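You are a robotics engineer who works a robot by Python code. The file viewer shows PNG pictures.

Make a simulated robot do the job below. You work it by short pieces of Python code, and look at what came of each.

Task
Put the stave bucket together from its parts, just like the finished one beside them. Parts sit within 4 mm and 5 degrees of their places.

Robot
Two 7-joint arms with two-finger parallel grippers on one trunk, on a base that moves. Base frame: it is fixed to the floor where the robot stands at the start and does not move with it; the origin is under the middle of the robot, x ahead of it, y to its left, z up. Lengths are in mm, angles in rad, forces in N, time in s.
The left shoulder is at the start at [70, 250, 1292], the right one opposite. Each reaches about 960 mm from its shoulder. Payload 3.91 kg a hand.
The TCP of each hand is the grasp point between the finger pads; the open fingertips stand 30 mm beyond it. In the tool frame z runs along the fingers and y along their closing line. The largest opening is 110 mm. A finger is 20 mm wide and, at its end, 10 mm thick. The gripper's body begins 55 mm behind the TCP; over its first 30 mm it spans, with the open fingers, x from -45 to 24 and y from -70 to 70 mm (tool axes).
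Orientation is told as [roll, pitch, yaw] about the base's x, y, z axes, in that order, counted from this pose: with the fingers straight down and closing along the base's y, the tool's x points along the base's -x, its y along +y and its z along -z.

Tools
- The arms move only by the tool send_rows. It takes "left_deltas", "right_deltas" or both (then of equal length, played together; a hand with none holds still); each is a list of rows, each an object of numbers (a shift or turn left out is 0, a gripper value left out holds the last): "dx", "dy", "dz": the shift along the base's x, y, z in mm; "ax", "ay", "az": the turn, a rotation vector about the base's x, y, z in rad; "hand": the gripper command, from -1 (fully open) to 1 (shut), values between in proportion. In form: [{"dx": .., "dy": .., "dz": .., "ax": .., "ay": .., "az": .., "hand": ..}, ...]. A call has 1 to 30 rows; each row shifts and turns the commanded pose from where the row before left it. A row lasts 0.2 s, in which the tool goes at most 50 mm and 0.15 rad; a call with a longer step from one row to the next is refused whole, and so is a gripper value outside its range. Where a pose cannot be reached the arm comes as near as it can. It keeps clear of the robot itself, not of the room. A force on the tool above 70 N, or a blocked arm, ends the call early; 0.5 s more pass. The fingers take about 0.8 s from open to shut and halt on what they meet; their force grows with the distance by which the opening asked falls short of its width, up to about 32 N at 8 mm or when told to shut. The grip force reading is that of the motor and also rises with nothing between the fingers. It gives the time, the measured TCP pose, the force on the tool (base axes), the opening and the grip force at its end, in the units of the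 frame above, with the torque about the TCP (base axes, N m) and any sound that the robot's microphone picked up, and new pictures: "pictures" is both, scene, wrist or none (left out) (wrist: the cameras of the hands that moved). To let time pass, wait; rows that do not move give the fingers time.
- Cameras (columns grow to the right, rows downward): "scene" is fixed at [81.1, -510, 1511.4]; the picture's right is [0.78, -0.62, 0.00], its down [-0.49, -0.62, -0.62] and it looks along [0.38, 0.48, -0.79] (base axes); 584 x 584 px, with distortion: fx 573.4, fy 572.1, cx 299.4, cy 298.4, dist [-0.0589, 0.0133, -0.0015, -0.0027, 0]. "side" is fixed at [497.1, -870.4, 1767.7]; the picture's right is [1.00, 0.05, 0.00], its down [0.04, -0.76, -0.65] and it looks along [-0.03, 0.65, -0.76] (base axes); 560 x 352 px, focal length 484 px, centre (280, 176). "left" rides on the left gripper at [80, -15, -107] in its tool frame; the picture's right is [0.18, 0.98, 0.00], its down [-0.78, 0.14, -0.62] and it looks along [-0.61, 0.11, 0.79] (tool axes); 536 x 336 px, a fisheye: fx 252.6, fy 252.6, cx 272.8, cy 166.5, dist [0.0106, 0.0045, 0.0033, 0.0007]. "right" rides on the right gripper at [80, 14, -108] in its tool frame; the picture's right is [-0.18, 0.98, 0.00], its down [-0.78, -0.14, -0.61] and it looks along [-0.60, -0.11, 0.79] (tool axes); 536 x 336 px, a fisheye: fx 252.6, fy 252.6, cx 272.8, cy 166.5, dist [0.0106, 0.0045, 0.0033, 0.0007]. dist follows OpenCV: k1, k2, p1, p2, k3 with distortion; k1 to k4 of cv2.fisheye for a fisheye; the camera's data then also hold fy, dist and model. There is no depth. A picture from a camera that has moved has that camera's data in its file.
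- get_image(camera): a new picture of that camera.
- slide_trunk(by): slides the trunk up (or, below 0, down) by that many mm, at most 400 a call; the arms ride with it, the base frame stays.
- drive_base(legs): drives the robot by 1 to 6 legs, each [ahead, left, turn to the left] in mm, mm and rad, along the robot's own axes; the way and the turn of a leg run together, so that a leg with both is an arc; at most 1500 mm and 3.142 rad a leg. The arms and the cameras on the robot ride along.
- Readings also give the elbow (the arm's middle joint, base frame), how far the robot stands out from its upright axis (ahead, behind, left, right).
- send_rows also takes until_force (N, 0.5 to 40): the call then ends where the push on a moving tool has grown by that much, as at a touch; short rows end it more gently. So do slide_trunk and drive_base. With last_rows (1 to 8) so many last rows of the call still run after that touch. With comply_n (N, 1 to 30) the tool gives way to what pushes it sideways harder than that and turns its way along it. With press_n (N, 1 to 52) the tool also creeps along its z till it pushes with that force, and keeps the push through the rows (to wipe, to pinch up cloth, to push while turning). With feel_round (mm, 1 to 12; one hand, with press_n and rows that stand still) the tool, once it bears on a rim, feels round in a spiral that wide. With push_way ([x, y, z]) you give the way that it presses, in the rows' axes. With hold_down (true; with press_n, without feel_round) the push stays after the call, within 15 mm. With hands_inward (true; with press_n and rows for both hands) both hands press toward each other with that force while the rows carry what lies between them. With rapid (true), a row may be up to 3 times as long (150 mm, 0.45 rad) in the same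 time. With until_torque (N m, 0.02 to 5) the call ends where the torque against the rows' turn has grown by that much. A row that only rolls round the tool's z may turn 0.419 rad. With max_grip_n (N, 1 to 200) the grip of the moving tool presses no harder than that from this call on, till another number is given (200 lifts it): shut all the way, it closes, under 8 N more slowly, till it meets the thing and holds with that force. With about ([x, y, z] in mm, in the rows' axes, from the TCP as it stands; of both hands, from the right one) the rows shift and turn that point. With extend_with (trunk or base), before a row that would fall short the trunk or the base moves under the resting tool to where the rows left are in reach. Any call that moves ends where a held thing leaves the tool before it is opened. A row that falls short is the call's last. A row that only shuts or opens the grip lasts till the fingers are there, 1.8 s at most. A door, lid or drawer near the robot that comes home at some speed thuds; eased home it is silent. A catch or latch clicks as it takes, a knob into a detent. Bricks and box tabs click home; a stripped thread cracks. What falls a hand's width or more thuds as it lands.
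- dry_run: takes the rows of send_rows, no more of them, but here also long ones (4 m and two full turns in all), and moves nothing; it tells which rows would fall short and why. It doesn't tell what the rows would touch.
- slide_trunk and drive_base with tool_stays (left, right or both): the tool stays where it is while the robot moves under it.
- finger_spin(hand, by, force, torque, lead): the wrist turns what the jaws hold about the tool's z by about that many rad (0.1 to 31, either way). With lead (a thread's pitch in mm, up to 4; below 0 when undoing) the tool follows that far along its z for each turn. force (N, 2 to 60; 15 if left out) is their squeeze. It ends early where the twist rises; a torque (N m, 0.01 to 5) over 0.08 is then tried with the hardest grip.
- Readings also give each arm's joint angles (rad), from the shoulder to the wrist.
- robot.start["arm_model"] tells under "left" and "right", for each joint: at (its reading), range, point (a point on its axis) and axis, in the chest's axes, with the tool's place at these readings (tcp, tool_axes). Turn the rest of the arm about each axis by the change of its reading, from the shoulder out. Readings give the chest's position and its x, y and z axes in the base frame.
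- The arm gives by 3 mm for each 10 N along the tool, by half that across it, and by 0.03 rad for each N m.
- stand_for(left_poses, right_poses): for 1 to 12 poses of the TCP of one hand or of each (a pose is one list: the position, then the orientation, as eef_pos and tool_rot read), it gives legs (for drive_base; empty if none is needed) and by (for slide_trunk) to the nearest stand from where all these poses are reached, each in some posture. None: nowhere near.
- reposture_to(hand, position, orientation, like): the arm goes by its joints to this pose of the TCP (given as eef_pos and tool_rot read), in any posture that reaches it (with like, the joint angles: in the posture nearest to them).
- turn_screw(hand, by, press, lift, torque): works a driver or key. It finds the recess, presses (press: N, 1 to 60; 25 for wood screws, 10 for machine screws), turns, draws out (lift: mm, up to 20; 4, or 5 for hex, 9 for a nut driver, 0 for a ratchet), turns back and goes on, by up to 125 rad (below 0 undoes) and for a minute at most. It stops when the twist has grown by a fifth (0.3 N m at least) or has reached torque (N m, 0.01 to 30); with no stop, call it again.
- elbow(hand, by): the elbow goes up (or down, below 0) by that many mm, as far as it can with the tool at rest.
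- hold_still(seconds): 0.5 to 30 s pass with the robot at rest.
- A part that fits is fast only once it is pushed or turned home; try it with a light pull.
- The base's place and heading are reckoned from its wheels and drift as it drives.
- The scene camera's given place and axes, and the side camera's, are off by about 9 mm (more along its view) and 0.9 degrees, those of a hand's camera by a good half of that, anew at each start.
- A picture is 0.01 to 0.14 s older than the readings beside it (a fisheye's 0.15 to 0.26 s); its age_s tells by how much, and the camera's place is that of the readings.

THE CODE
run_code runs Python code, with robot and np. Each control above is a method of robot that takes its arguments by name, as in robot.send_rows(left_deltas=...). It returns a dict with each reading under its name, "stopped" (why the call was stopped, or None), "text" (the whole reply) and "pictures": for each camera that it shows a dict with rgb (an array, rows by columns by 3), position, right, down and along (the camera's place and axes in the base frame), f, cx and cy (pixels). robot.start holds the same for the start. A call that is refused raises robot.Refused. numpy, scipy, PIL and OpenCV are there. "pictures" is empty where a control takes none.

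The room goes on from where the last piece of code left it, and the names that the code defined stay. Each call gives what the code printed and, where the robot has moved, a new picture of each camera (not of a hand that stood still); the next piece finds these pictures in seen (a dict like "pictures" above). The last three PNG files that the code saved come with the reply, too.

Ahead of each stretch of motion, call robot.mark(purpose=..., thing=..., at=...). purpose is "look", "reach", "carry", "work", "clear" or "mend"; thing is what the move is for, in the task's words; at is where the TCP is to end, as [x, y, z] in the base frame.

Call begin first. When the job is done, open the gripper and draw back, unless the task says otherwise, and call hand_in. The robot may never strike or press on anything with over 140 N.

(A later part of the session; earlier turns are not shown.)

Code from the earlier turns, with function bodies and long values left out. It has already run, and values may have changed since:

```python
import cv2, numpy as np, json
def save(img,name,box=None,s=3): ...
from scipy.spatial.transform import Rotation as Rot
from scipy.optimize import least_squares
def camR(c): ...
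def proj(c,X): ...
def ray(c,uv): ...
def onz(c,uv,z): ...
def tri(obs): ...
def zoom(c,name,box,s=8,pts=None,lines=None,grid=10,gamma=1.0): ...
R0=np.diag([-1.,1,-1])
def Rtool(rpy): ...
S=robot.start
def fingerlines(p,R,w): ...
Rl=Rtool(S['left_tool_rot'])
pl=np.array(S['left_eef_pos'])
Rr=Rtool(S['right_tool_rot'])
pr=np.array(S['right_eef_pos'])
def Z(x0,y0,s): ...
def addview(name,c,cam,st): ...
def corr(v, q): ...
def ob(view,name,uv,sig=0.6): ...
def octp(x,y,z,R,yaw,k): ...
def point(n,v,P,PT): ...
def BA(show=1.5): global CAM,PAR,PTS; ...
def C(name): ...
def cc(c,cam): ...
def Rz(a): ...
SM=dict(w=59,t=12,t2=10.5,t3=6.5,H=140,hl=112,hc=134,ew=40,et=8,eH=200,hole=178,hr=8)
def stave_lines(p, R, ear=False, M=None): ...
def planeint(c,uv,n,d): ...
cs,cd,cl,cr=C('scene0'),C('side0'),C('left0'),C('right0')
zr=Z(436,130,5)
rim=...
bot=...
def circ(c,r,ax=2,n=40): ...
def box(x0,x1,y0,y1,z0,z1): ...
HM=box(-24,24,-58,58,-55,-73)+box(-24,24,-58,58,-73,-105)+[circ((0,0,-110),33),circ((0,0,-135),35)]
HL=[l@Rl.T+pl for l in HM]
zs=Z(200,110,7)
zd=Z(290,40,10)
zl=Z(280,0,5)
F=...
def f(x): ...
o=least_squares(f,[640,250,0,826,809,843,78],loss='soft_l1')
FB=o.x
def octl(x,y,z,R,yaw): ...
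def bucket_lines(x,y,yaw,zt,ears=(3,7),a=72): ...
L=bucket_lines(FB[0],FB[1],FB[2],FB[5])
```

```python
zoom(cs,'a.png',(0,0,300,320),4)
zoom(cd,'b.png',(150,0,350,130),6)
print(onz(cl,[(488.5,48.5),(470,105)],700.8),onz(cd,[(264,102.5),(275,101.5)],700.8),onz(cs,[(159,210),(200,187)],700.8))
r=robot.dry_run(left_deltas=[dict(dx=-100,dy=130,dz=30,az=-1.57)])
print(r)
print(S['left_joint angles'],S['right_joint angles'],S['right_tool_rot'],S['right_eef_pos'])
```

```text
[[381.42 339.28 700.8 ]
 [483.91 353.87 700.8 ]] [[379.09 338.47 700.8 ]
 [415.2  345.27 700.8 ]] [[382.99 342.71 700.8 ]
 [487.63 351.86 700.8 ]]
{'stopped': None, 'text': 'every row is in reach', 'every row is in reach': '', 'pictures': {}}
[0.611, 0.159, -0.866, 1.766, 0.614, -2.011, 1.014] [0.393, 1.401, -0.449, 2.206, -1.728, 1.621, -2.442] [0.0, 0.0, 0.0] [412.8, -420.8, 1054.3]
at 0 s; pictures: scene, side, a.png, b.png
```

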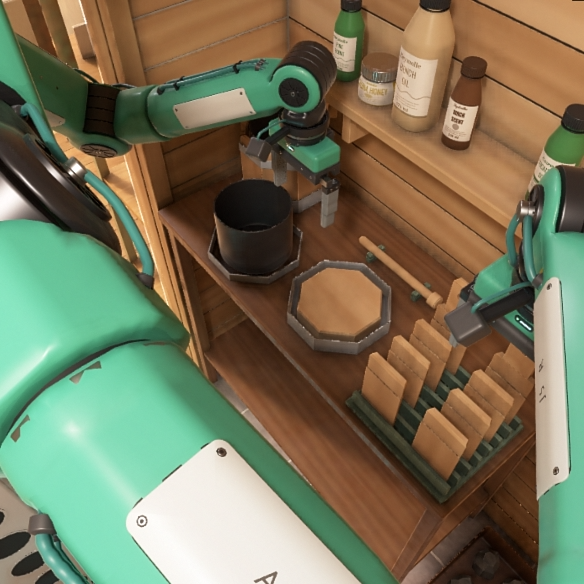

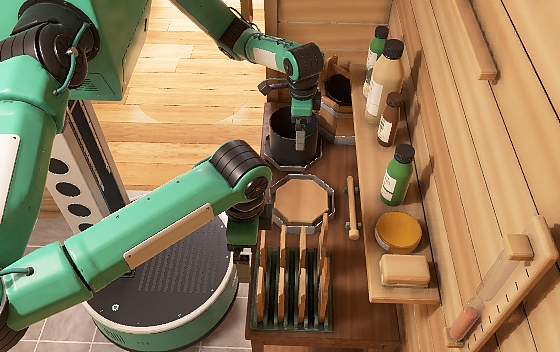

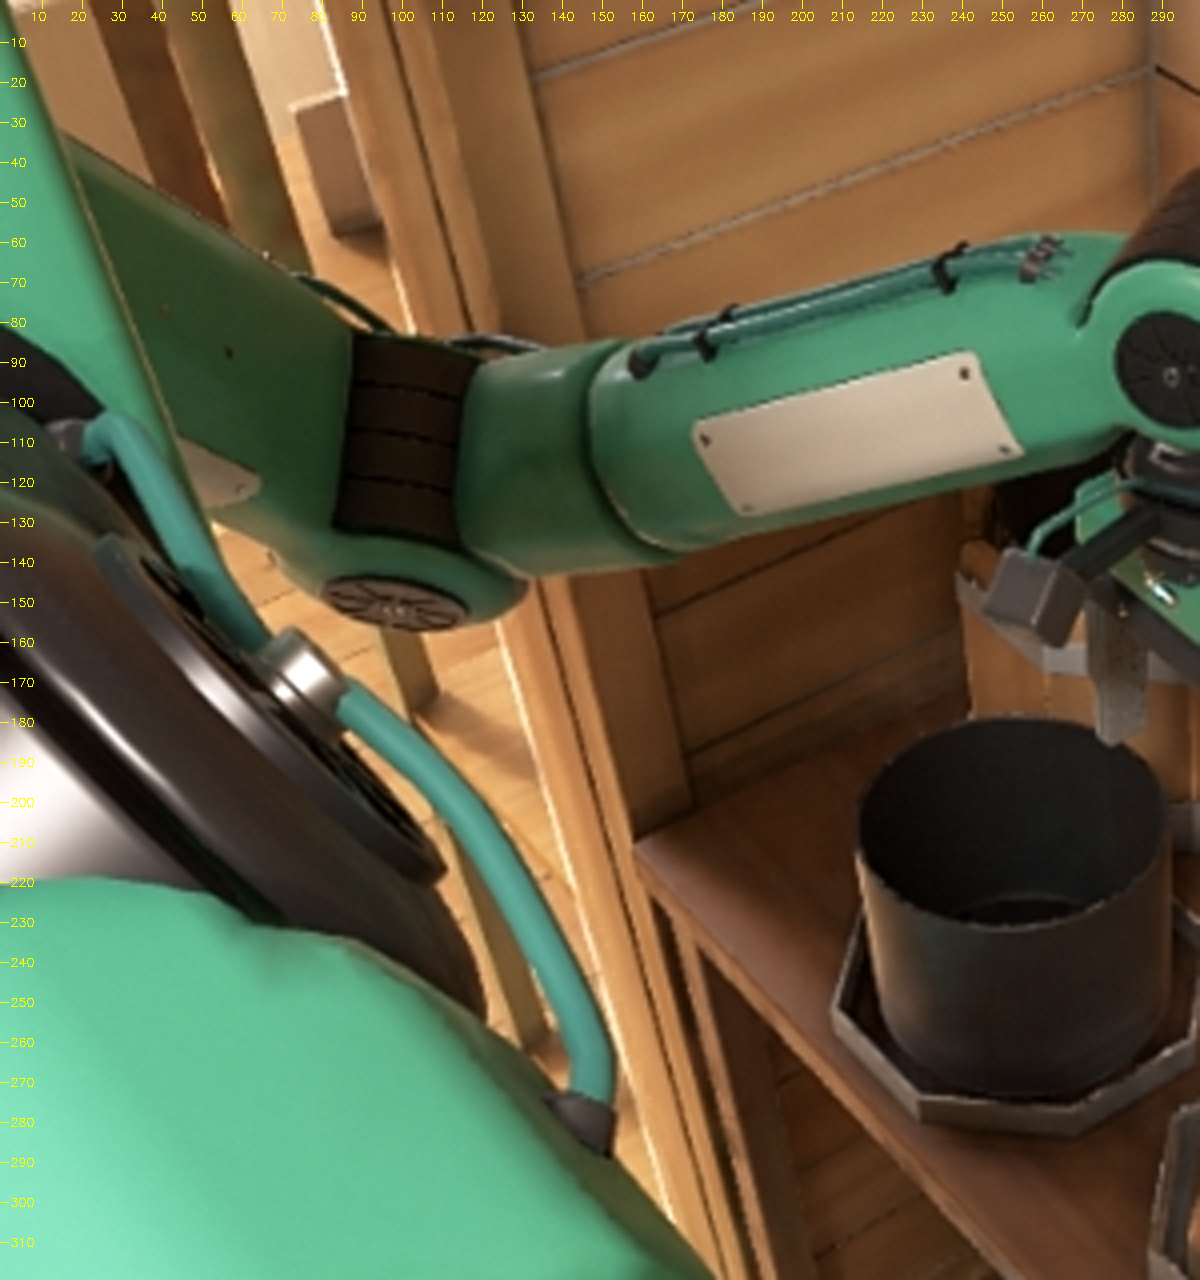

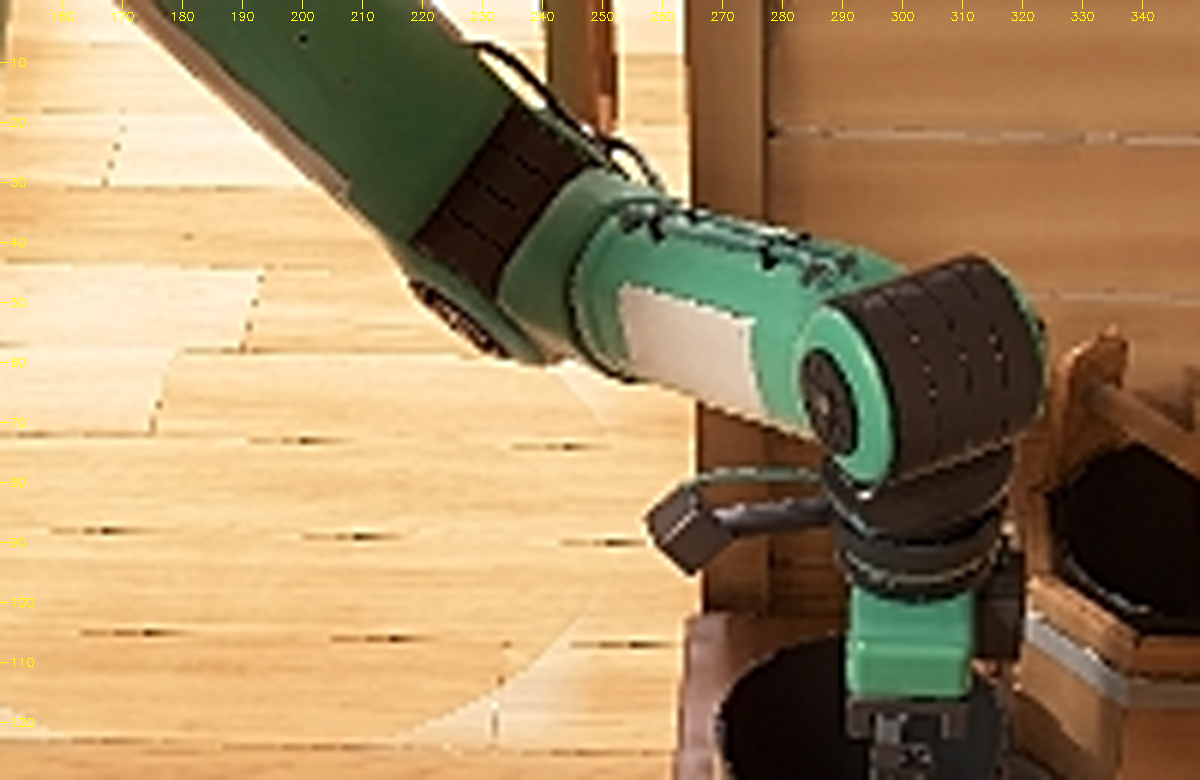

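```python
AM=S['arm_model']
def FK(hand,q,st=None):
    st=st or LAST;m=AM[hand];cp=np.array(st['chest position'],float);CA=np.array(st['chest axes'],float).T
    R=np.eye(3);t=np.zeros(3);pts=[];axs=[]
    for i in range(7):
        a=np.array(m['axis'][i]);a=a/np.linalg.norm(a);p=np.array(m['point'][i])
        pts.append(cp+CA@(R@p+t));axs.append(CA@R@a)
        Ri=Rot.from_rotvec(a*(q[i]-m['at'][i])).as_matrix()
        t=t+R@(p-Ri@p);R=R@Ri
    return cp+CA@(R@np.array(m['tcp'])+t),CA@R@np.array(m['tool_axes']).T,np.array(pts),np.array(axs)
LAST=S
def IK(hand,p,R,q0):
    rg=np.array(AM[hand]['range']);q=np.clip(np.array(q0,float),rg[:,0],rg[:,1])
    for it in range(40):
        pp,RR,pts,axs=FK(hand,q)
        e=np.r_[(p-pp)/300,Rot.from_matrix(R@RR.T).as_rotvec()]
        if np.linalg.norm(e)<1e-4: break
        J=np.vstack([np.cross(axs,pp-pts).T/300,axs.T]);W=np.ones(7)
        for _ in range(3):
            Jw=J*W;dq=W*(Jw.T@np.linalg.solve(Jw@Jw.T+1e-4*np.eye(6),e))
            bad=((q+dq>rg[:,1])&(dq>0))|((q+dq<rg[:,0])&(dq<0))
            if not bad.any(): break
            W[bad]=0.02
        q=np.clip(q+dq*min(1,0.3/np.abs(dq).max()),rg[:,0],rg[:,1])
    return q,np.linalg.norm(e)
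def ori(psi,tilt=0,roll=0):
    # psi: yaw in degrees; tilt>0: the wrist leans toward the tool's -x (away from the camera), about the closing line
    return Rz(np.radians(psi))@R0@Rot.from_euler('y',np.radians(tilt)).as_matrix()@Rot.from_euler('x',np.radians(roll)).as_matrix()
print(ori(0,20)[:,2])
from scipy.interpolate import PchipInterpolator
def path(wps,v=36,w=0.12,hands=None,ease=True):
    # wps: rows of [x,y,z,psi,tilt,roll,hand]; a flowing curve through them
    W=np.array(wps,float);d=np.diff(W,axis=0)
    cost=np.maximum.reduce([np.linalg.norm(d[:,:3],axis=1)/v,np.radians(np.linalg.norm(d[:,3:6],axis=1))/w,np.full(len(d),0.5)])
    s=np.r_[0,np.cumsum(cost)];f=PchipInterpolator(s,W,axis=0)
    u=np.linspace(0,s[-1],600);Q=f(u);dq=np.diff(Q,axis=0)
    c=np.r_[0,np.cumsum(np.maximum.reduce([np.linalg.norm(dq[:,:3],axis=1)/v,np.radians(np.linalg.norm(dq[:,3:6],axis=1))/w,np.full(599,1e-6)]))]
    n=max(1,int(np.ceil(c[-1]+(1 if ease else 0))))
    wt=np.ones(n)
    if ease and n>2: wt[0]=wt[-1]=0.5
    return np.vstack([W[:1],f(np.interp(np.cumsum(wt)/wt.sum()*c[-1],c,u))])
def rows(Q,p0=None,Rs=None):
    out=[];pp=Q[0,:3] if p0 is None else p0;Rp=ori(*Q[0,3:6]) if Rs is None else Rs
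    for q in Q[1:]:
        R=ori(*q[3:6]);a=Rot.from_matrix(R@Rp.T).as_rotvec();d=q[:3]-pp
        out.append(dict(dx=float(d[0]),dy=float(d[1]),dz=float(d[2]),ax=float(a[0]),ay=float(a[1]),az=float(a[2]),hand=float(np.clip(q[6],-1,1))));pp=q[:3];Rp=R
    return out
def hv(w): return 1-2*w/110
def shelf_d(P):
    P=np.atleast_2d(P);ex=621.5-0.0135*(P[:,1]-0)
    dx=ex-P[:,0];dz=np.maximum(976-P[:,2],P[:,2]-1001)
    d=np.where((dx<0)&(dz<0),np.maximum(dx,dz),np.hypot(np.maximum(dx,0),np.maximum(dz,0)))
    db=np.hypot(np.maximum(ex+22-P[:,0],0),np.maximum(1000-P[:,2],0))
    return np.minimum(d,db)
def boxp(x0,x1,y0,y1,z0,z1,n=7):
    return np.array(np.meshgrid(np.linspace(x0,x1,n),np.linspace(y0,y1,n),np.linspace(z0,z1,n))).reshape(3,-1).T
def handpts(hand):
    s=1 if hand=='right' else -1
    return np.vstack([boxp(-24,24,-55,55,-55,-105,9),boxp(-46,-24,-28,28,-72,-108,5),boxp(68,106,s*14-17,s*14+17,-94,-138,6),boxp(30,70,-8,18*s,-105,-135,4)]+[circ((0,0,z),35,n=24) for z in np.arange(-105,-160,-8)])
def sim(hand,Q,q0=None,verbose=True):
    q=np.array(q0 if q0 is not None else LAST[hand+'_joint angles']);H=handpts(hand);out=[]
    for r in Q:
        R=ori(*r[3:6]);q,e=IK(hand,r[:3],R,q);_,_,pts,axs=FK(hand,q)
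        a=axs[5];b=np.cross(a,[0,0,1.]);b/=np.linalg.norm(b);c=np.cross(a,b);an=np.linspace(0,6.283,24)
        Wp=np.vstack([pts[5]+a*k+37*(np.outer(np.cos(an),b)+np.outer(np.sin(an),c)) for k in (-40,0,40)])
        seg=np.linspace(pts[3],pts[5],12)
        dw=np.min(np.hypot(np.maximum(381-seg[:,0],0),np.maximum(343-seg[:,1],0)))
        out.append((e,shelf_d(H@R.T+r[:3]).min(),shelf_d(Wp).min(),dw,*pts[3],*q))
    out=np.array(out)
    if verbose: print('n',len(Q)-1,'err %.4f'%out[:,0].max(),'shelf hand %.0f wrist %.0f'%(out[:,1].min(),out[:,2].min()),'post %.0f'%out[:,3].min(),'elbow',out[-1,4:7].round(),'q',out[-1,7:],'j7',out[:,13].min().round(2),out[:,13].max().round(2))
    return out
QL=path([[*pl,0,0,0,-1],[440,110,945,-45,4,0,-0.5],[395,165,950,-90,-12,0,0]])
o=sim('left',QL);print(o[::2,3:7])
for tl in (0,-12,-20):
    R=ori(-90,tl);p=np.array([395,165,950.]);c=dict(cl);c['position']=p+R@Rl.T@(cl['position']-pl)
    for k in('right','down','along'): c[k]=R@Rl.T@cl[k]
    print(tl,proj(c,[[510,-81,732],[510,-160,732],[590,-81,732],[510,-160,845],[510,-3,887],[510,-160,887]]).round().tolist())
```

```text
[-0.34  0.   -0.94]
n 15 err 0.0000 shelf hand 74 wrist 90 post 35 elbow [ 242.  536. 1071.] q [ 0.62  0.84 -0.99  2.27  1.07 -1.58 -0.38] j7 -0.38 1.01
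[[  84.32  309.96  297.57  974.47]
 [  60.8   316.33  333.51  987.15]
 [  43.65  316.87  372.83 1001.36]
 [  37.69  311.62  405.19 1012.77]
 [  37.78  305.26  434.05 1025.26]
 [  41.24  292.14  465.82 1038.25]
 [  45.46  271.54  499.14 1052.08]
 [  46.68  247.65  529.25 1066.92]]
0 [[311.0, 205.0], [301.0, 230.0], [350.0, 209.0], [305.0, 279.0], [341.0, 252.0], [307.0, 300.0]]
-12 [[316.0, 169.0], [304.0, 192.0], [354.0, 174.0], [306.0, 241.0], [341.0, 223.0], [307.0, 262.0]]
-20 [[319.0, 145.0], [308.0, 166.0], [357.0, 151.0], [308.0, 216.0], [343.0, 204.0], [308.0, 237.0]]
at 0 s; pictures: none, as the robot has not moved
```

```python
for wp in ([[*pl,0,0,0,-1],[400,35,935,-35,-4,0,-0.5],[355,140,945,-90,-15,0,0.3]],
           [[*pl,0,0,0,-1],[390,25,925,-35,-4,0,-0.5],[340,140,930,-90,-15,0,0.3]],
           [[*pl,0,0,0,-1],[390,25,915,-35,-4,0,-0.5],[350,130,900,-90,-15,0,0.3]]):
    QL=path(wp);o=sim('left',QL);print(o[:,3].round())
    print(robot.dry_run(left_deltas=rows(QL))['text'])
QR=path([[*pr,0,0,0,-1],[425,-330,990,-110,-10,0,-0.8],[440,-275.9,895,-179.3,-18,0,hv(90)]],w=0.14)
o=sim('right',QR);print(robot.dry_run(right_deltas=rows(QR))['text'])
Q2=path([QR[-1],[424.2,-275.9,846,-179.3,-18,0,hv(90)],[424.2,-275.9,890,-179.3,-18,0,1],[440,-180,895,-150,-18,0,1],[575,-81,890,0.6,-18,0,1],[588,-81,846,0.6,-18,0,1]])
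o=sim('right',Q2,o[-1,7:]);print(o[::3,7:])
```

```text
n 15 err 0.0000 shelf hand 74 wrist 90 post 75 elbow [ 235.  534. 1063.] q [ 0.59  0.83 -1.06  2.35  1.01 -1.53 -0.28] j7 -0.28 1.01
[84. 82. 81. 80. 81. 82. 81. 79. 80. 79. 81. 82. 82. 82. 80. 75.]
every row is in reach
n 15 err 0.0000 shelf hand 74 wrist 90 post 84 elbow [ 227.  539. 1064.] q [ 0.57  0.85 -1.11  2.37  0.96 -1.49 -0.27] j7 -0.27 1.01
[84. 84. 85. 86. 88. 89. 89. 88. 88. 89. 91. 91. 92. 92. 90. 86.]
every row is in reach
n 15 err 0.0000 shelf hand 74 wrist 90 post 83 elbow [ 230.  528. 1053.] q [ 0.56  0.82 -1.15  2.29  0.91 -1.44 -0.29] j7 -0.29 1.01
[84. 85. 88. 90. 92. 94. 94. 92. 92. 91. 93. 92. 92. 91. 86. 83.]
every row is in reach
n 24 err 0.0001 shelf hand 42 wrist 92 post 616 elbow [ 218. -511. 1026.] q [ 0.46  0.74 -0.69  1.9  -2.05  1.97  0.79] j7 -2.44 0.79
every row is in reach
n 32 err 0.0000 shelf hand 26 wrist 43 post 401 elbow [ 398. -413. 1129.] q [ 1.12  0.47 -1.67  1.63 -2.32  1.22 -1.81] j7 -1.81 0.8
[[ 0.46  0.74 -0.69  1.9  -2.05  1.97  0.79]
 [ 0.42  0.76 -0.7   1.93 -2.07  1.94  0.8 ]
 [ 0.61  0.65 -0.94  1.92 -2.07  1.98  0.68]
 [ 0.72  0.56 -1.09  1.88 -2.12  2.    0.43]
 [ 0.8   0.52 -1.2   1.86 -2.17  1.99  0.15]
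 [ 0.87  0.49 -1.31  1.85 -2.23  1.95 -0.14]
 [ 0.94  0.48 -1.4   1.86 -2.27  1.88 -0.44]
 [ 1.    0.48 -1.49  1.87 -2.32  1.78 -0.73]
 [ 1.06  0.49 -1.56  1.88 -2.34  1.65 -1.04]
 [ 1.11  0.5  -1.61  1.86 -2.35  1.5  -1.37]
 [ 1.17  0.5  -1.64  1.77 -2.29  1.31 -1.76]]
at 0 s; pictures: scene, side
```

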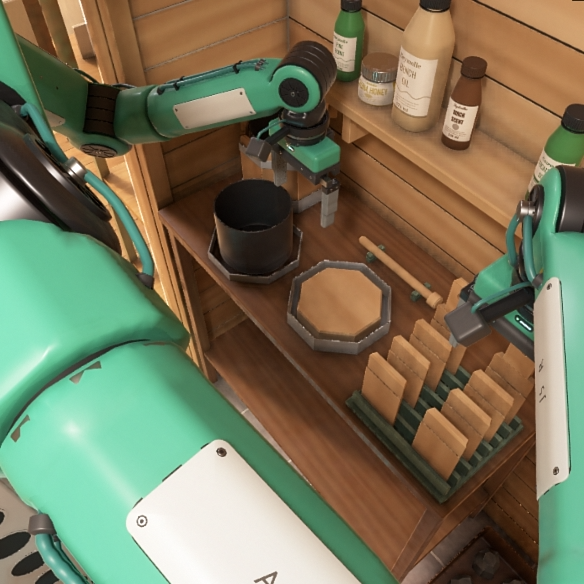

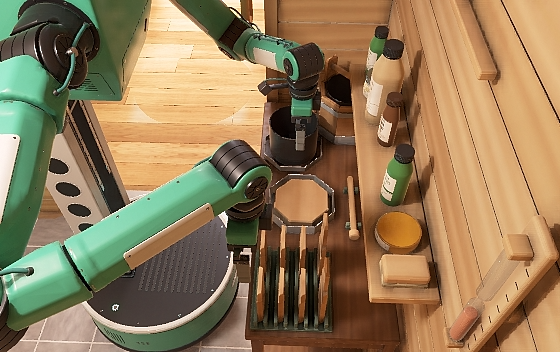

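```python
CUR={'left':np.array([*pl,0,0,0,-1.]),'right':np.array([*pr,0,0,0,-1.])}
LOG=[]
def pose(hand,st=None):
    st=st or LAST;return np.array(st[hand+'_eef_pos'],float),Rtool(st[hand+'_tool_rot'])
def report(hand,r):
    p,R=pose(hand,r);c=CUR[hand]
    print(hand,'stop',r['stopped'],'t',r['clock'],'pos',p,'err',p-c[:3],'rerr mrad',(Rot.from_matrix(R@ori(*c[3:6]).T).as_rotvec()*1000).round(),'F',r[hand+'_force'],'T',r[hand+'_wrist_torque'],'w',r[hand+'_gripper_width'],'gf',r[hand+'_gripper_force'])
def go(hand,wps,v=36,w=0.13,check=True,ease=True,sync=False,**kw):
    global LAST
    Q=path([CUR[hand]]+list(wps),v,w,ease=ease)
    rw=rows(Q,*pose(hand)) if sync else rows(Q)
    if check:
        sim(hand,Q)
        t=robot.dry_run(**{hand+'_deltas':rw[:30]})['text']
        if t!='every row is in reach': print(t);raise RuntimeError('not in reach')
    for i in range(0,len(rw),30):
        r=robot.send_rows(**{hand+'_deltas':rw[i:i+30]},**kw);LAST=r;LOG.append(r)
        CUR[hand]=Q[min(i+30,len(rw))].copy()
        if r['stopped']: break
    report(hand,r)
    if r['stopped']:
        CUR[hand][:3]=pose(hand)[0];print(r['text'])
    return r
robot.mark(purpose='clear',thing='the bucket base: left hand out of the way, beside the liner',at=[342,140,928])
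r=go('left',[[390,25,925,-35,-4,0,-1],[342,140,928,-90,-15,0,-1]])
print(r['text'])
robot.mark(purpose='reach',thing='first stave',at=[440,-276,895])
r=go('right',[[425,-330,990,-110,-10,0,-0.8],[440,-275.9,895,-179.3,-18,0,hv(90)]],w=0.14)
print(r['text'])
```

```text
n 14 err 0.0000 shelf hand 74 wrist 90 post 83 elbow [ 228.  539. 1064.] q [ 0.58  0.85 -1.11  2.36  0.96 -1.48 -0.27] j7 -0.27 1.01
left stop stopped in row 3 (left hand): the arm was blocked (forearm on something outside); the commanded pose is now the measured one t 1.1 pos [469.   12.6 925. ] err [ 127.  -127.4   -3. ] rerr mrad [ 206.  178. 1425.] F [-0.2, 0.4, 0.5] T [0.03, 0.0, -0.02] w 109.9 gf 0.1
clock: 1.1
left_eef_pos: [469.0, 12.6, 925.0]
left_tool_rot: [0.001, -0.012, -0.138]
left_force: [-0.2, 0.4, 0.5]
left_wrist_torque: [0.03, 0.0, -0.02]
left_gripper_width: 109.9
left_gripper_force: 0.1
left_joint angles: [0.656, 0.239, -1.002, 1.859, 0.714, -1.958, 1.03]
left_elbow: [320.9, 327.9, 984.3]
right_eef_pos: [413.2, -421.0, 1054.5]
right_tool_rot: [0.002, 0.001, 0.0]
right_force: [-0.5, 0.2, -1.1]
right_wrist_torque: [-0.01, -0.02, 0.0]
right_gripper_width: 110.1
right_gripper_force: 0.2
right_joint angles: [0.394, 1.4, -0.449, 2.204, -1.724, 1.625, -2.443]
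right_elbow: [117.0, -641.7, 1229.6]
left joints allow a turn about the tool's z of: [4.363, -1.92]
the left forearm leant on something, up to 24 N
trunk travel left (down, up): [-726.0, 214.0]
robot x, y, heading: [-1.5, -2.5, 0.001]
stands out: [519.0, 290.0, 402.0, 723.0]
chest position: [1.4, -1.8, 1291.6]
chest axes: [[1.0, 0.0, -0.0013], [0.0, 1.0, 0.0008], [0.0013, -0.0008, 1.0]]
stops so far: 1
stopped in row 3 (left hand): the arm was blocked (forearm on something outside); the commanded pose is now the measured one
clock: 1.1
left_eef_pos: [469.0, 12.6, 925.0]
left_tool_rot: [0.001, -0.012, -0.138]
left_force: [-0.2, 0.4, 0.5]
left_wrist_torque: [0.03, 0.0, -0.02]
left_gripper_width: 109.9
left_gripper_force: 0.1
left_joint angles: [0.656, 0.239, -1.002, 1.859, 0.714, -1.958, 1.03]
left_elbow: [320.9, 327.9, 984.3]
right_eef_pos: [413.2, -421.0, 1054.5]
right_tool_rot: [0.002, 0.001, 0.0]
right_force: [-0.5, 0.2, -1.1]
right_wrist_torque: [-0.01, -0.02, 0.0]
right_gripper_width: 110.1
right_gripper_force: 0.2
right_joint angles: [0.394, 1.4, -0.449, 2.204, -1.724, 1.625, -2.443]
right_elbow: [117.0, -641.7, 1229.6]
left joints allow a turn about the tool's z of: [4.363, -1.92]
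the left forearm leant on something, up to 24 N
trunk travel left (down, up): [-726.0, 214.0]
robot x, y, heading: [-1.5, -2.5, 0.001]
stands out: [519.0, 290.0, 402.0, 723.0]
chest position: [1.4, -1.8, 1291.6]
chest axes: [[1.0, 0.0, -0.0013], [0.0, 1.0, 0.0008], [0.0013, -0.0008, 1.0]]
stops so far: 1
stopped in row 3 (left hand): the arm was blocked (forearm on something outside); the commanded pose is now the measured one
n 24 err 0.0000 shelf hand 42 wrist 92 post 616 elbow [ 219. -513. 1027.] q [ 0.47  0.75 -0.7   1.9  -2.05  1.96  0.8 ] j7 -2.44 0.8
right stop None t 7.1 pos [ 440.2 -275.4  894.6] err [ 0.2  0.5 -0.4] rerr mrad [-1.  4.  1.] F [-0.1, 0.5, -0.8] T [0.02, -0.01, 0.03] w 90.0 gf 0.1
clock: 7.1
left_eef_pos: [468.7, 11.6, 925.3]
left_tool_rot: [0.001, -0.012, -0.138]
left_force: [0.4, -0.1, 0.1]
left_wrist_torque: [0.0, 0.0, 0.01]
left_gripper_width: 109.9
left_gripper_force: 0.0
left_joint angles: [0.658, 0.237, -1.0, 1.861, 0.716, -1.962, 1.031]
left_elbow: [320.3, 328.1, 985.3]
right_eef_pos: [440.2, -275.4, 894.6]
right_tool_rot: [0.001, -0.318, -3.129]
right_force: [-0.1, 0.5, -0.8]
right_wrist_torque: [0.02, -0.01, 0.03]
right_gripper_width: 90.0
right_gripper_force: 0.1
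right_joint angles: [0.719, 0.89, -1.07, 1.906, -1.864, 1.742, 0.894]
right_elbow: [254.4, -551.7, 1097.2]
right joints allow a turn about the tool's z of: [2.094, -3.84]
the left forearm leant on something, up to 8 N
trunk travel left (down, up): [-726.0, 214.0]
robot x, y, heading: [-1.6, -2.5, 0.001]
stands out: [581.0, 290.0, 402.0, 634.0]
chest position: [2.0, -0.1, 1290.9]
chest axes: [[1.0, 0.0, -0.0013], [0.0, 1.0, 0.0007], [0.0013, -0.0007, 1.0]]
stops so far: 1
at 7 s; pictures: scene, right, left, side
```

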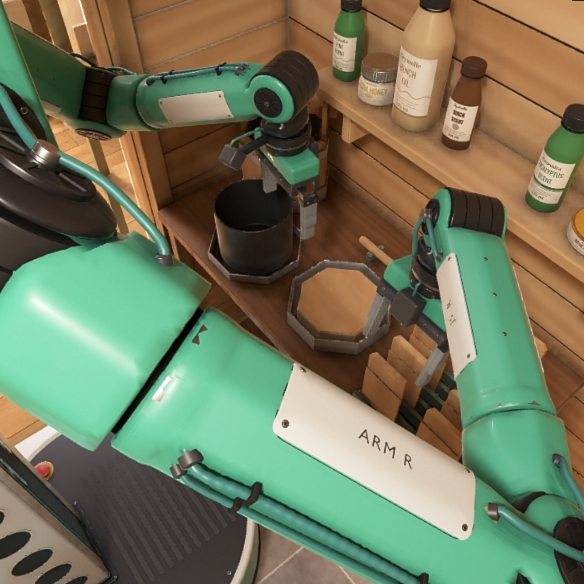

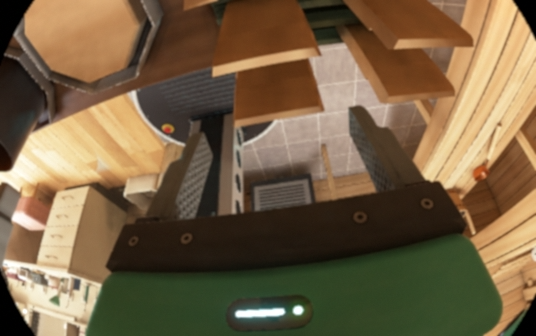

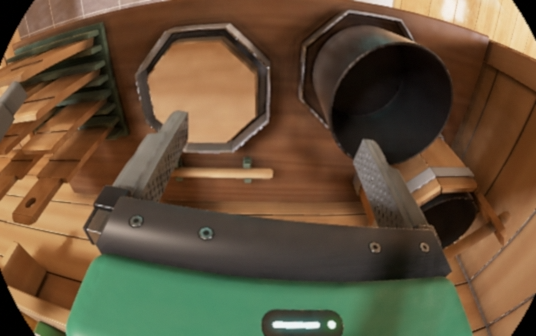

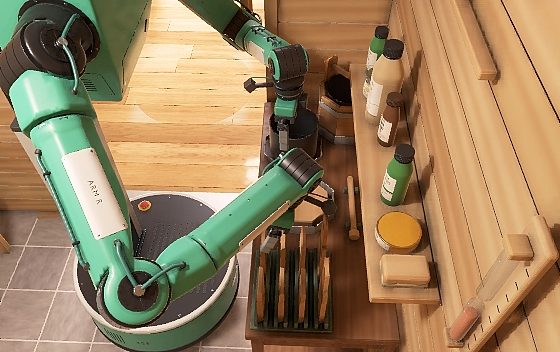

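```python
def addall(tag,pics,st):
    for n,c in pics.items(): addview(n+tag,c,n,st)
addall('1',seen,LAST)
q0=np.array(LAST['left_joint angles'])
print(FK('left',q0)[0],FK('left',q0)[2][3],FK('right',LAST['right_joint angles'])[0])
def postd(q):
    p,R,pts,axs=FK('left',q)
    D=lambda s:np.hypot(np.maximum(381-s[:,0],0),np.maximum(343-s[:,1],0))
    return D(np.linspace(pts[3],pts[5],20)).min(),pts[3],p,R,pts
def swivels(hand,p,R,q):
    out=[]
    for sg in (1,-1):
        qq,e=IK(hand,p,R,q)
        nprev=None
        for i in range(25):
            if e<1e-3: out.append(qq.copy())
            pp,RR,pts,axs=FK(hand,qq);J=np.vstack([np.cross(axs,pp-pts).T/300,axs.T]);n=np.linalg.svd(J)[2][-1]
            n=n*(np.sign(n@nprev) if nprev is not None else sg*np.sign(n[2]));nprev=n
            qq,e=IK(hand,p,R,qq+0.12*n)
    return sorted(out,key=lambda a:a[2])
pT=np.array([335,190,945.]);RT=ori(-75,-25)
QS=swivels('left',pT,RT,[0.4,0.6,-0.8,2.3,0.9,-1.5,0])
for qq in QS[::2]:
    d=[postd(q0+(qq-q0)*t)[0] for t in np.linspace(0,1,11)]
    print(qq,postd(qq)[1].round(),np.round(d))
```

```text
[467.68  13.33 925.32] [319.   328.51 985.8 ] [ 438.98 -273.39  894.7 ]
[ 1.82  0.95 -2.56  2.45  0.76 -0.57  0.48] [ 310.  569. 1333.] [63. 30.  7.  0.  0.  0.  0.  4. 22. 44. 68.]
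[ 1.76  0.99 -2.49  2.45  0.81 -0.62  0.4 ] [ 298.  579. 1317.] [63. 31. 10.  0.  0.  0.  1. 14. 30. 49. 71.]
[ 1.64  1.06 -2.35  2.45  0.87 -0.69  0.29] [ 279.  593. 1291.] [63. 34. 15.  2.  0.  1.  9. 20. 36. 54. 75.]
[ 1.51  1.11 -2.19  2.45  0.91 -0.75  0.21] [ 261.  602. 1267.] [63. 36. 18.  9.  5.  8. 15. 27. 41. 58. 78.]
[ 1.37  1.15 -2.03  2.45  0.93 -0.81  0.14] [ 245.  609. 1245.] [63. 39. 23. 15. 12. 14. 22. 32. 47. 62. 81.]
[ 1.22  1.17 -1.86  2.45  0.95 -0.87  0.09] [ 231.  612. 1225.] [63. 41. 29. 20. 19. 21. 28. 38. 50. 66. 83.]
[ 1.07  1.18 -1.69  2.45  0.97 -0.92  0.04] [ 217.  614. 1206.] [63. 45. 33. 27. 25. 29. 34. 44. 55. 69. 85.]
[ 0.91  1.19 -1.52  2.45  0.97 -0.97 -0.  ] [ 204.  614. 1187.] [63. 48. 38. 34. 32. 35. 41. 49. 60. 72. 87.]
[ 0.76  1.18 -1.35  2.45  0.98 -1.03 -0.04] [ 191.  613. 1169.] [63. 52. 44. 40. 40. 42. 47. 54. 64. 75. 89.]
[ 0.6   1.16 -1.18  2.45  0.98 -1.08 -0.09] [ 177.  610. 1149.] [63. 55. 50. 46. 46. 49. 53. 60. 68. 79. 90.]
[ 0.45  1.13 -1.01  2.45  0.99 -1.14 -0.13] [ 162.  605. 1127.] [63. 58. 55. 54. 53. 55. 60. 65. 73. 81. 92.]
[ 0.31  1.08 -0.85  2.45  0.98 -1.22 -0.18] [ 145.  597. 1102.] [63. 61. 61. 60. 61. 63. 66. 70. 76. 84. 94.]
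[ 0.18  1.01 -0.69  2.45  0.98 -1.3  -0.24] [ 125.  584. 1074.] [63. 65. 66. 68. 69. 71. 72. 76. 81. 88. 96.]
[ 0.12  0.97 -0.62  2.45  0.97 -1.35 -0.27] [ 115.  574. 1058.] [63. 67. 69. 71. 73. 75. 76. 79. 83. 90. 97.]
[ 0.02  0.87 -0.48  2.45  0.95 -1.45 -0.35] [  93.  550. 1025.] [63. 70. 76. 79. 82. 84. 85. 86. 89. 93. 99.]
[-0.06  0.74 -0.36  2.45  0.92 -1.57 -0.43] [ 71. 517. 990.] [ 63.  74.  82.  88.  92.  94.  94.  95.  96.  97. 101.]
[-0.12  0.61 -0.26  2.45  0.87 -1.69 -0.53] [ 51. 476. 959.] [ 63.  76.  88.  96. 102. 105. 105. 104. 103. 101. 101.]
[-0.15  0.47 -0.17  2.45  0.81 -1.8  -0.64] [ 36. 428. 932.] [ 63.  79.  93. 105. 113. 117. 117. 115. 111. 105. 101.]
[-0.17  0.32 -0.09  2.45  0.74 -1.91 -0.75] [ 25. 376. 912.] [ 63.  82.  99. 113. 123. 129. 130. 126. 118. 107. 101.]
[-0.18  0.19 -0.03  2.45  0.66 -2.01 -0.87] [ 20. 325. 900.] [ 63.  84. 104. 121. 134. 141. 142. 136. 124. 108. 101.]
[-0.18  0.19 -0.03  2.45  0.66 -2.01 -0.87] [ 20. 325. 900.] [ 63.  84. 104. 121. 134. 141. 142. 136. 124. 108. 101.]
[-0.18  0.19 -0.03  2.45  0.66 -2.01 -0.87] [ 20. 325. 900.] [ 63.  84. 104. 121. 134. 141. 142. 136. 124. 108. 101.]
[-0.18  0.19 -0.03  2.45  0.66 -2.01 -0.87] [ 20. 325. 900.] [ 63.  84. 104. 121. 134. 141. 142. 136. 124. 108. 101.]
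[-0.18  0.19 -0.03  2.45  0.66 -2.01 -0.87] [ 20. 325. 900.] [ 63.  84. 104. 121. 134. 141. 142. 136. 124. 108. 101.]
[-0.18  0.19 -0.03  2.45  0.66 -2.01 -0.87] [ 20. 325. 900.] [ 63.  84. 104. 121. 134. 141. 142. 136. 124. 108. 101.]
at 7 s; pictures: none, as the robot has not moved
```

```python
pT=np.array([345,175,925.]);RT=ori(-72,-20)
QS=swivels('left',pT,RT,[0.0,0.7,-0.4,2.3,0.9,-1.5,-0.4])
qT=min(QS,key=lambda q:abs(postd(q)[1][0]-85)+abs(q[5]+1.55)*50)
print(qT)
for t in np.linspace(0,1,9):
    d,el,p,R,pts=postd(q0+(qT-q0)*t);print(round(d),el.round(),p.round(),pts[5].round())
c=dict(cl);c['position']=pT+RT@Rl.T@(cl['position']-pl)
for k in('right','down','along'): c[k]=RT@Rl.T@cl[k]
print(c['position'],proj(c,[[510,-81,732],[510,-160,732],[590,-81,732],[430,-81,732],[510,-160,845],[510,-3,887],[510,-160,887]]).round().tolist())
print(Rot.from_matrix(RT@R0).as_euler('xyz'))
```

```text
[-0.01  0.64 -0.44  2.4   0.77 -1.68 -0.39]
63 [319. 329. 986.] [468.  13. 925.] [ 465.   13. 1115.]
77 [291. 349. 971.] [454.  32. 918.] [ 454.   46. 1108.]
88 [262. 369. 959.] [440.  51. 913.] [ 441.   77. 1101.]
96 [232. 389. 951.] [425.  72. 909.] [ 426.  109. 1096.]
102 [202. 408. 946.] [410.  94. 908.] [ 409.  139. 1093.]
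106 [171. 428. 945.] [395. 115. 909.] [ 390.  167. 1092.]
109 [141. 446. 948.] [379. 136. 912.] [ 369.  193. 1093.]
112 [113. 465. 954.] [362. 156. 917.] [ 347.  216. 1097.]
114 [ 85. 482. 963.] [345. 175. 925.] [ 325.  237. 1104.]
[294.7  275.79 995.33] [[294.0, 167.0], [275.0, 183.0], [326.0, 178.0], [257.0, 154.0], [272.0, 232.0], [321.0, 234.0], [271.0, 253.0]]
[ 0.   -0.35 -1.26]
at 7 s; pictures: none, as the robot has not moved
```

```python
pT=np.array([350,180,925.]);RT=ori(-70,-33)
QS=swivels('left',pT,RT,qT)
qT=min(QS,key=lambda q:abs(postd(q)[1][0]-85)+abs(q[5]+1.55)*50)
print(qT)
ds=[]
for t in np.linspace(0,1,9):
    d,el,p,R,pts=postd(q0+(qT-q0)*t);ds.append(d);print(round(d),el.round(),p.round(),pts[5].round())
assert min(ds[1:])>70
robot.mark(purpose='mend',thing='left arm off the wall post and out of the way of the bucket',at=pT.tolist())
r=robot.reposture_to(hand='left',position=pT.tolist(),orientation=Rot.from_matrix(RT@R0).as_euler('xyz').tolist(),like=[float(a) for a in qT])
LAST=r;CUR['left']=np.array([*pT,-70,-33,0,-1]);print(r['text'])
```

```text
[-0.01  0.92 -0.53  2.39  0.93 -1.18 -0.31]
63 [319. 329. 986.] [468.  13. 925.] [ 465.   13. 1115.]
72 [289. 363. 973.] [457.  37. 909.] [ 456.   56. 1098.]
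77 [257. 396. 967.] [444.  61. 898.] [ 443.   98. 1085.]
81 [225. 428. 965.] [431.  86. 891.] [ 426.  137. 1074.]
82 [192. 459. 970.] [416. 109. 890.] [ 406.  173. 1068.]
83 [161. 488. 980.] [401. 131. 892.] [ 384.  205. 1066.]
84 [132. 515. 995.] [384. 151. 899.] [ 361.  234. 1069.]
87 [ 106.  541. 1016.] [368. 167. 910.] [ 338.  258. 1075.]
94 [  84.  564. 1040.] [350. 180. 925.] [ 315.  277. 1084.]
clock: 8.1
left_eef_pos: [464.8, 22.1, 918.6]
left_tool_rot: [-0.038, -0.017, -0.191]
left_force: [0.4, 0.2, -0.5]
left_wrist_torque: [0.02, -0.02, 0.01]
left_gripper_width: 109.9
left_gripper_force: 0.1
left_joint angles: [0.632, 0.279, -0.988, 1.89, 0.735, -1.915, 0.969]
left_elbow: [311.4, 342.8, 983.0]
right_eef_pos: [440.4, -275.1, 894.6]
right_tool_rot: [0.001, -0.318, -3.129]
right_force: [-0.5, 0.5, 0.0]
right_wrist_torque: [-0.02, -0.02, 0.01]
right_gripper_width: 90.0
right_gripper_force: 0.1
right_joint angles: [0.719, 0.89, -1.07, 1.906, -1.864, 1.742, 0.894]
right_elbow: [254.4, -551.7, 1097.2]
the left forearm leant on something, up to 19 N
trunk travel left (down, up): [-726.0, 214.0]
robot x, y, heading: [-1.6, -2.5, 0.001]
stands out: [581.0, 290.0, 420.0, 634.0]
chest position: [2.4, 0.1, 1291.0]
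chest axes: [[1.0, 0.0001, -0.0016], [-0.0001, 1.0, 0.0005], [0.0016, -0.0005, 1.0]]
stops so far: 2
stopped (left hand): the arm was blocked; the commanded pose is now the measured one
at 8 s; pictures: scene, left, side
```

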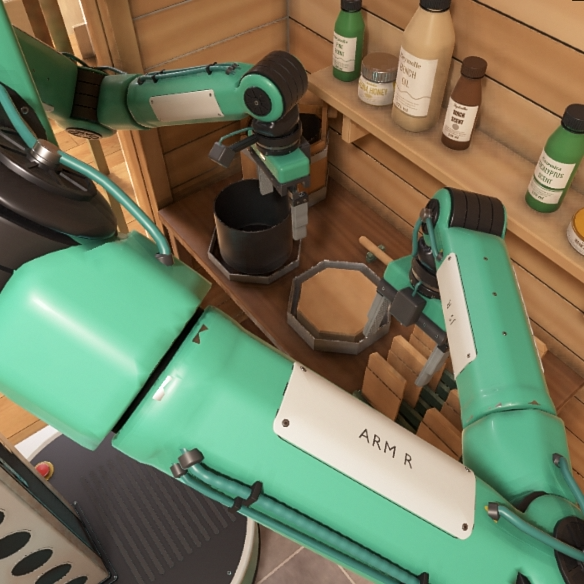

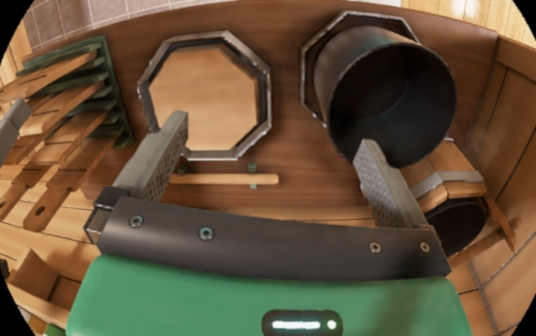

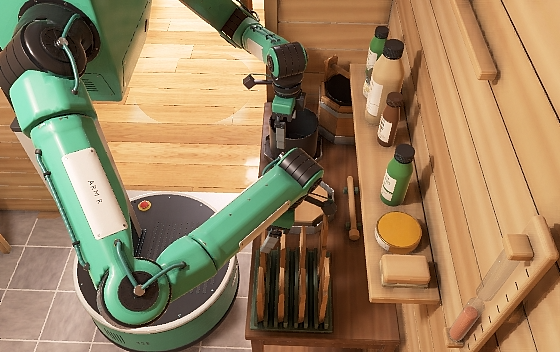

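```python
addall('2',{k:v for k,v in seen.items() if k!='right'},LAST)
cs2,cd2,cl2=C('scene2'),C('side2'),C('left2')
q0=np.array(LAST['left_joint angles']);_,_,pts,axs=FK('left',q0)
def cyl(c,a,r,h):
    b=np.cross(a,[0.1,0.2,1.]);b/=np.linalg.norm(b);e=np.cross(a,b);an=np.linspace(0,6.283,30)
    return [c+a*k+r*(np.outer(np.cos(an),b)+np.outer(np.sin(an),e)) for k in (-h,h)]
L=[np.array([(x,y,z) for z in np.linspace(500,1300,9)],float) for x,y in ((381,343),(381,400),(381,450))]+cyl(pts[3],axs[3],50,50)+[pts[[1,3,5]]]
zoom(cs2,'a.png',(30,0,230,300),5,lines=[proj(cs2,l) for l in L])
zoom(cd2,'b.png',(190,0,320,110),8,lines=[proj(cd2,l) for l in L])
zoom(cl2,'c.png',(416,0,536,200),5,lines=[proj(cl2,l) for l in L[:3]],gamma=0.7)
```

```text
at 8 s; pictures: a.png, b.png, c.png
```

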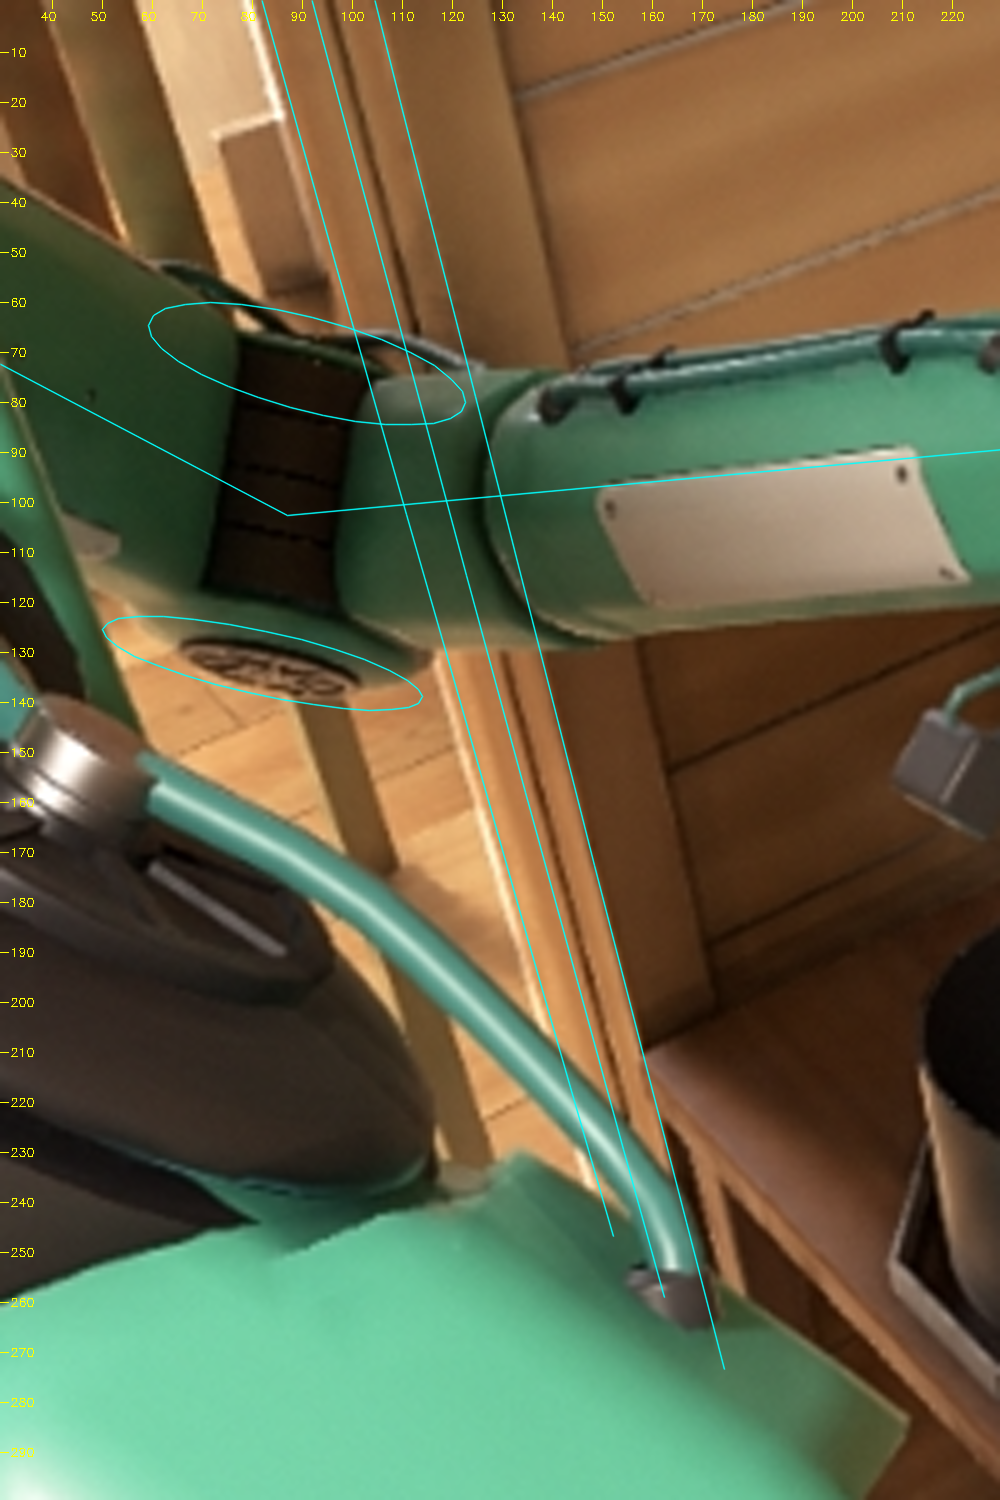

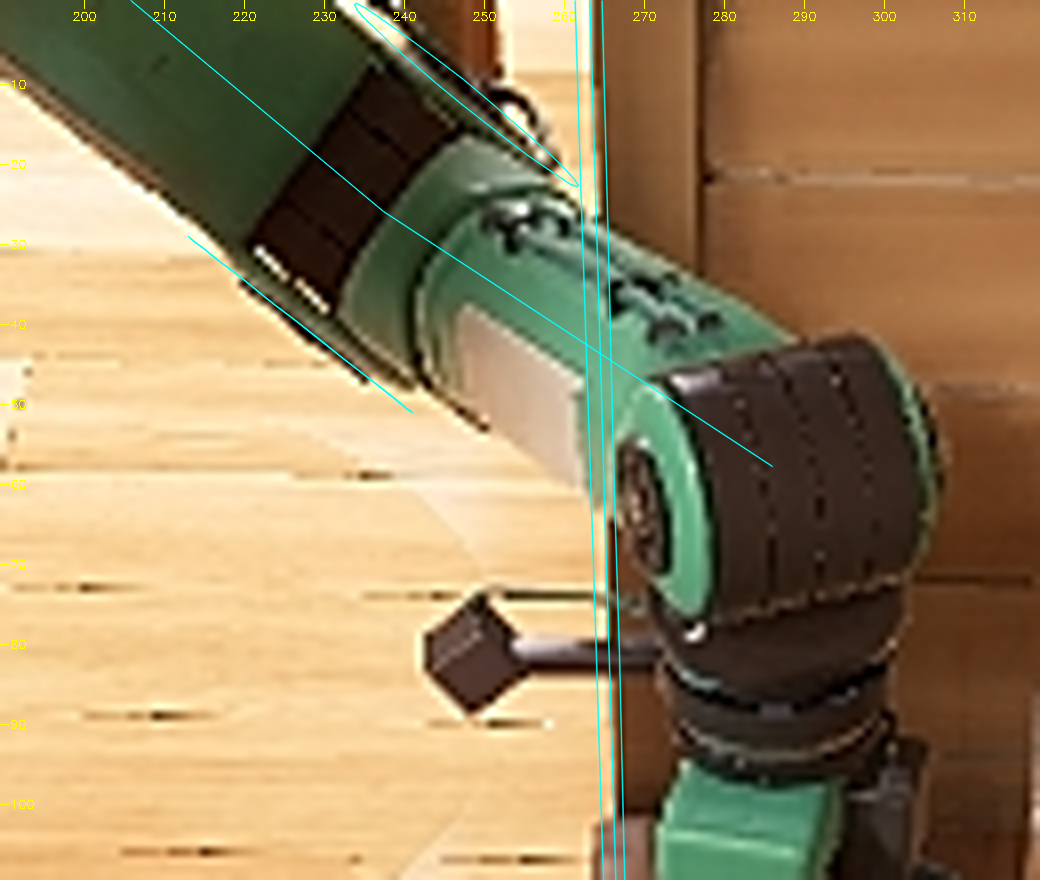

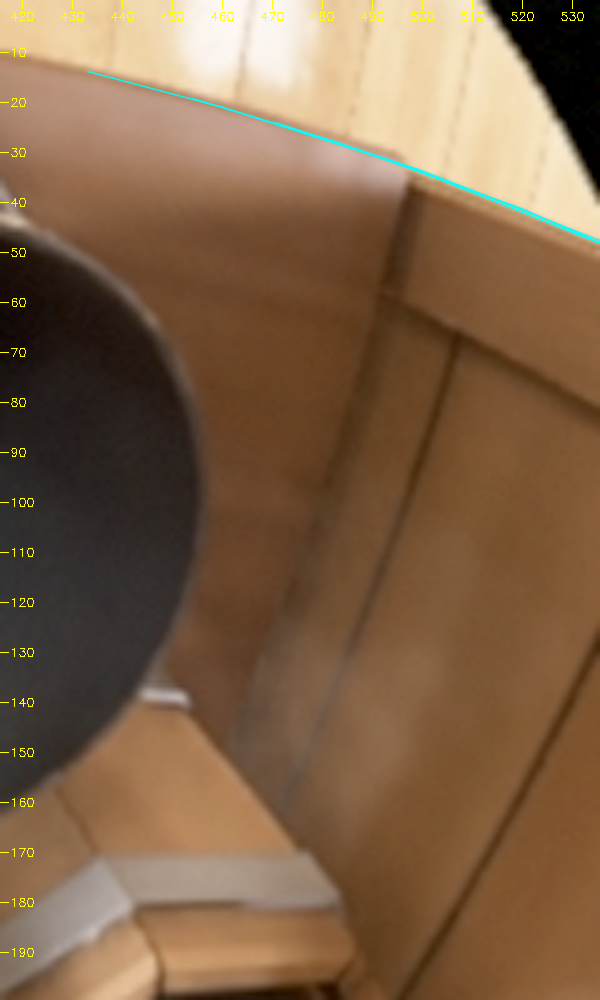

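```python
def armpts(hand,q):
    p,R,pts,axs=FK(hand,q);P=[]
    P+=cyl(pts[3],axs[3],50,50)+cyl(pts[3],axs[3],50,0)+cyl(pts[5],axs[5],37,40)
    for a,b,r in ((pts[3],pts[5],50),(pts[1],pts[3],58)):
        d=(b-a)/np.linalg.norm(b-a)
        for t in np.linspace(0,1,16): P+=cyl(a+(b-a)*t,d,r,0)[:1]
    return np.vstack(P)
def postc(q):
    s=armpts('left',q);dx=381-s[:,0];dy=np.maximum(343-s[:,1],s[:,1]-470)
    return np.where((dx<0)&(dy<0),np.maximum(dx,dy),np.hypot(np.maximum(dx,0),np.maximum(dy,0))).min()
print([round(postc(q),1) for q in (S['left_joint angles'],LOG[0]['left_joint angles'],q0)])
for qq in QS[::2]:
    if -1.75<qq[5]<-1.1: print(qq,postd(qq)[1].round(),np.round([postc(q0+(qq-q0)*t) for t in [0,.03,.06,.1,.2,.3,.4,.5,.6,.7,.8,.9,1]]))
```

```text
[np.float64(14.5), np.float64(-3.3), np.float64(2.0)]
[-0.01  0.92 -0.53  2.39  0.93 -1.18 -0.31] [  84.  564. 1040.] [ 2.  9. 16. 20. 27. 28. 32. 32. 33. 35. 36. 39. 44.]
[-0.1   0.81 -0.4   2.39  0.92 -1.29 -0.4 ] [  60.  535. 1008.] [ 2. 10. 17. 24. 32. 36. 40. 40. 41. 41. 41. 41. 43.]
[-0.17  0.68 -0.29  2.39  0.9  -1.4  -0.49] [ 37. 498. 976.] [ 2. 10. 18. 27. 37. 44. 49. 50. 51. 49. 47. 45. 44.]
[-0.19  0.61 -0.24  2.39  0.88 -1.46 -0.54] [ 27. 476. 961.] [ 2. 10. 18. 29. 40. 49. 53. 56. 56. 53. 50. 46. 44.]
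[-0.22  0.46 -0.15  2.39  0.84 -1.58 -0.65] [ 10. 427. 935.] [ 2. 10. 18. 29. 45. 56. 64. 68. 67. 63. 57. 47. 43.]
[-0.24  0.32 -0.07  2.39  0.78 -1.7  -0.76] [ -1. 374. 915.] [ 2. 10. 18. 29. 51. 65. 75. 79. 78. 72. 62. 47. 41.]
at 8 s; pictures: none, as the robot has not moved
```

```python
qT=min(QS,key=lambda q:abs(q[5]+1.4)+abs(q[2]+0.29))
print(qT,[postd(q0+(qT-q0)*t)[2].round().tolist() for t in (0.25,0.5,0.75)])
robot.mark(purpose='mend',thing='left arm off the wall post and out of the way of the bucket',at=pT.tolist())
r=robot.reposture_to(hand='left',position=pT.tolist(),orientation=Rot.from_matrix(RT@R0).as_euler('xyz').tolist(),like=[float(a) for a in qT])
LAST=r;print(r['text'])
```

```text
[-0.17  0.68 -0.29  2.39  0.9  -1.4  -0.49] [[435.0, 56.0, 903.0], [408.0, 97.0, 899.0], [380.0, 141.0, 906.0]]
clock: 9.8
left_eef_pos: [419.1, 80.7, 899.1]
left_tool_rot: [-0.287, -0.187, -0.547]
left_force: [0.6, 0.3, 0.8]
left_wrist_torque: [-0.01, -0.01, 0.0]
left_gripper_width: 109.9
left_gripper_force: 0.0
left_joint angles: [0.319, 0.459, -0.724, 2.096, 0.801, -1.689, 0.403]
left_elbow: [198.4, 415.1, 948.1]
right_eef_pos: [439.3, -274.7, 894.9]
right_tool_rot: [0.001, -0.318, -3.129]
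right_force: [0.3, -0.1, 1.3]
right_wrist_torque: [0.0, 0.0, 0.0]
right_gripper_width: 90.0
right_gripper_force: 0.1
right_joint angles: [0.719, 0.89, -1.068, 1.906, -1.864, 1.742, 0.895]
right_elbow: [254.4, -551.7, 1097.2]
the left forearm leant on something, up to 27 N
trunk travel left (down, up): [-725.0, 215.0]
robot x, y, heading: [-1.6, -2.4, 0.001]
stands out: [581.0, 290.0, 497.0, 634.0]
chest position: [1.9, 0.4, 1290.3]
chest axes: [[1.0, 0.0003, -0.0013], [-0.0003, 1.0, 0.0003], [0.0013, -0.0003, 1.0]]
stops so far: 3
stopped (left hand): the arm was blocked; the commanded pose is now the measured one
at 10 s; pictures: scene, left, side
```

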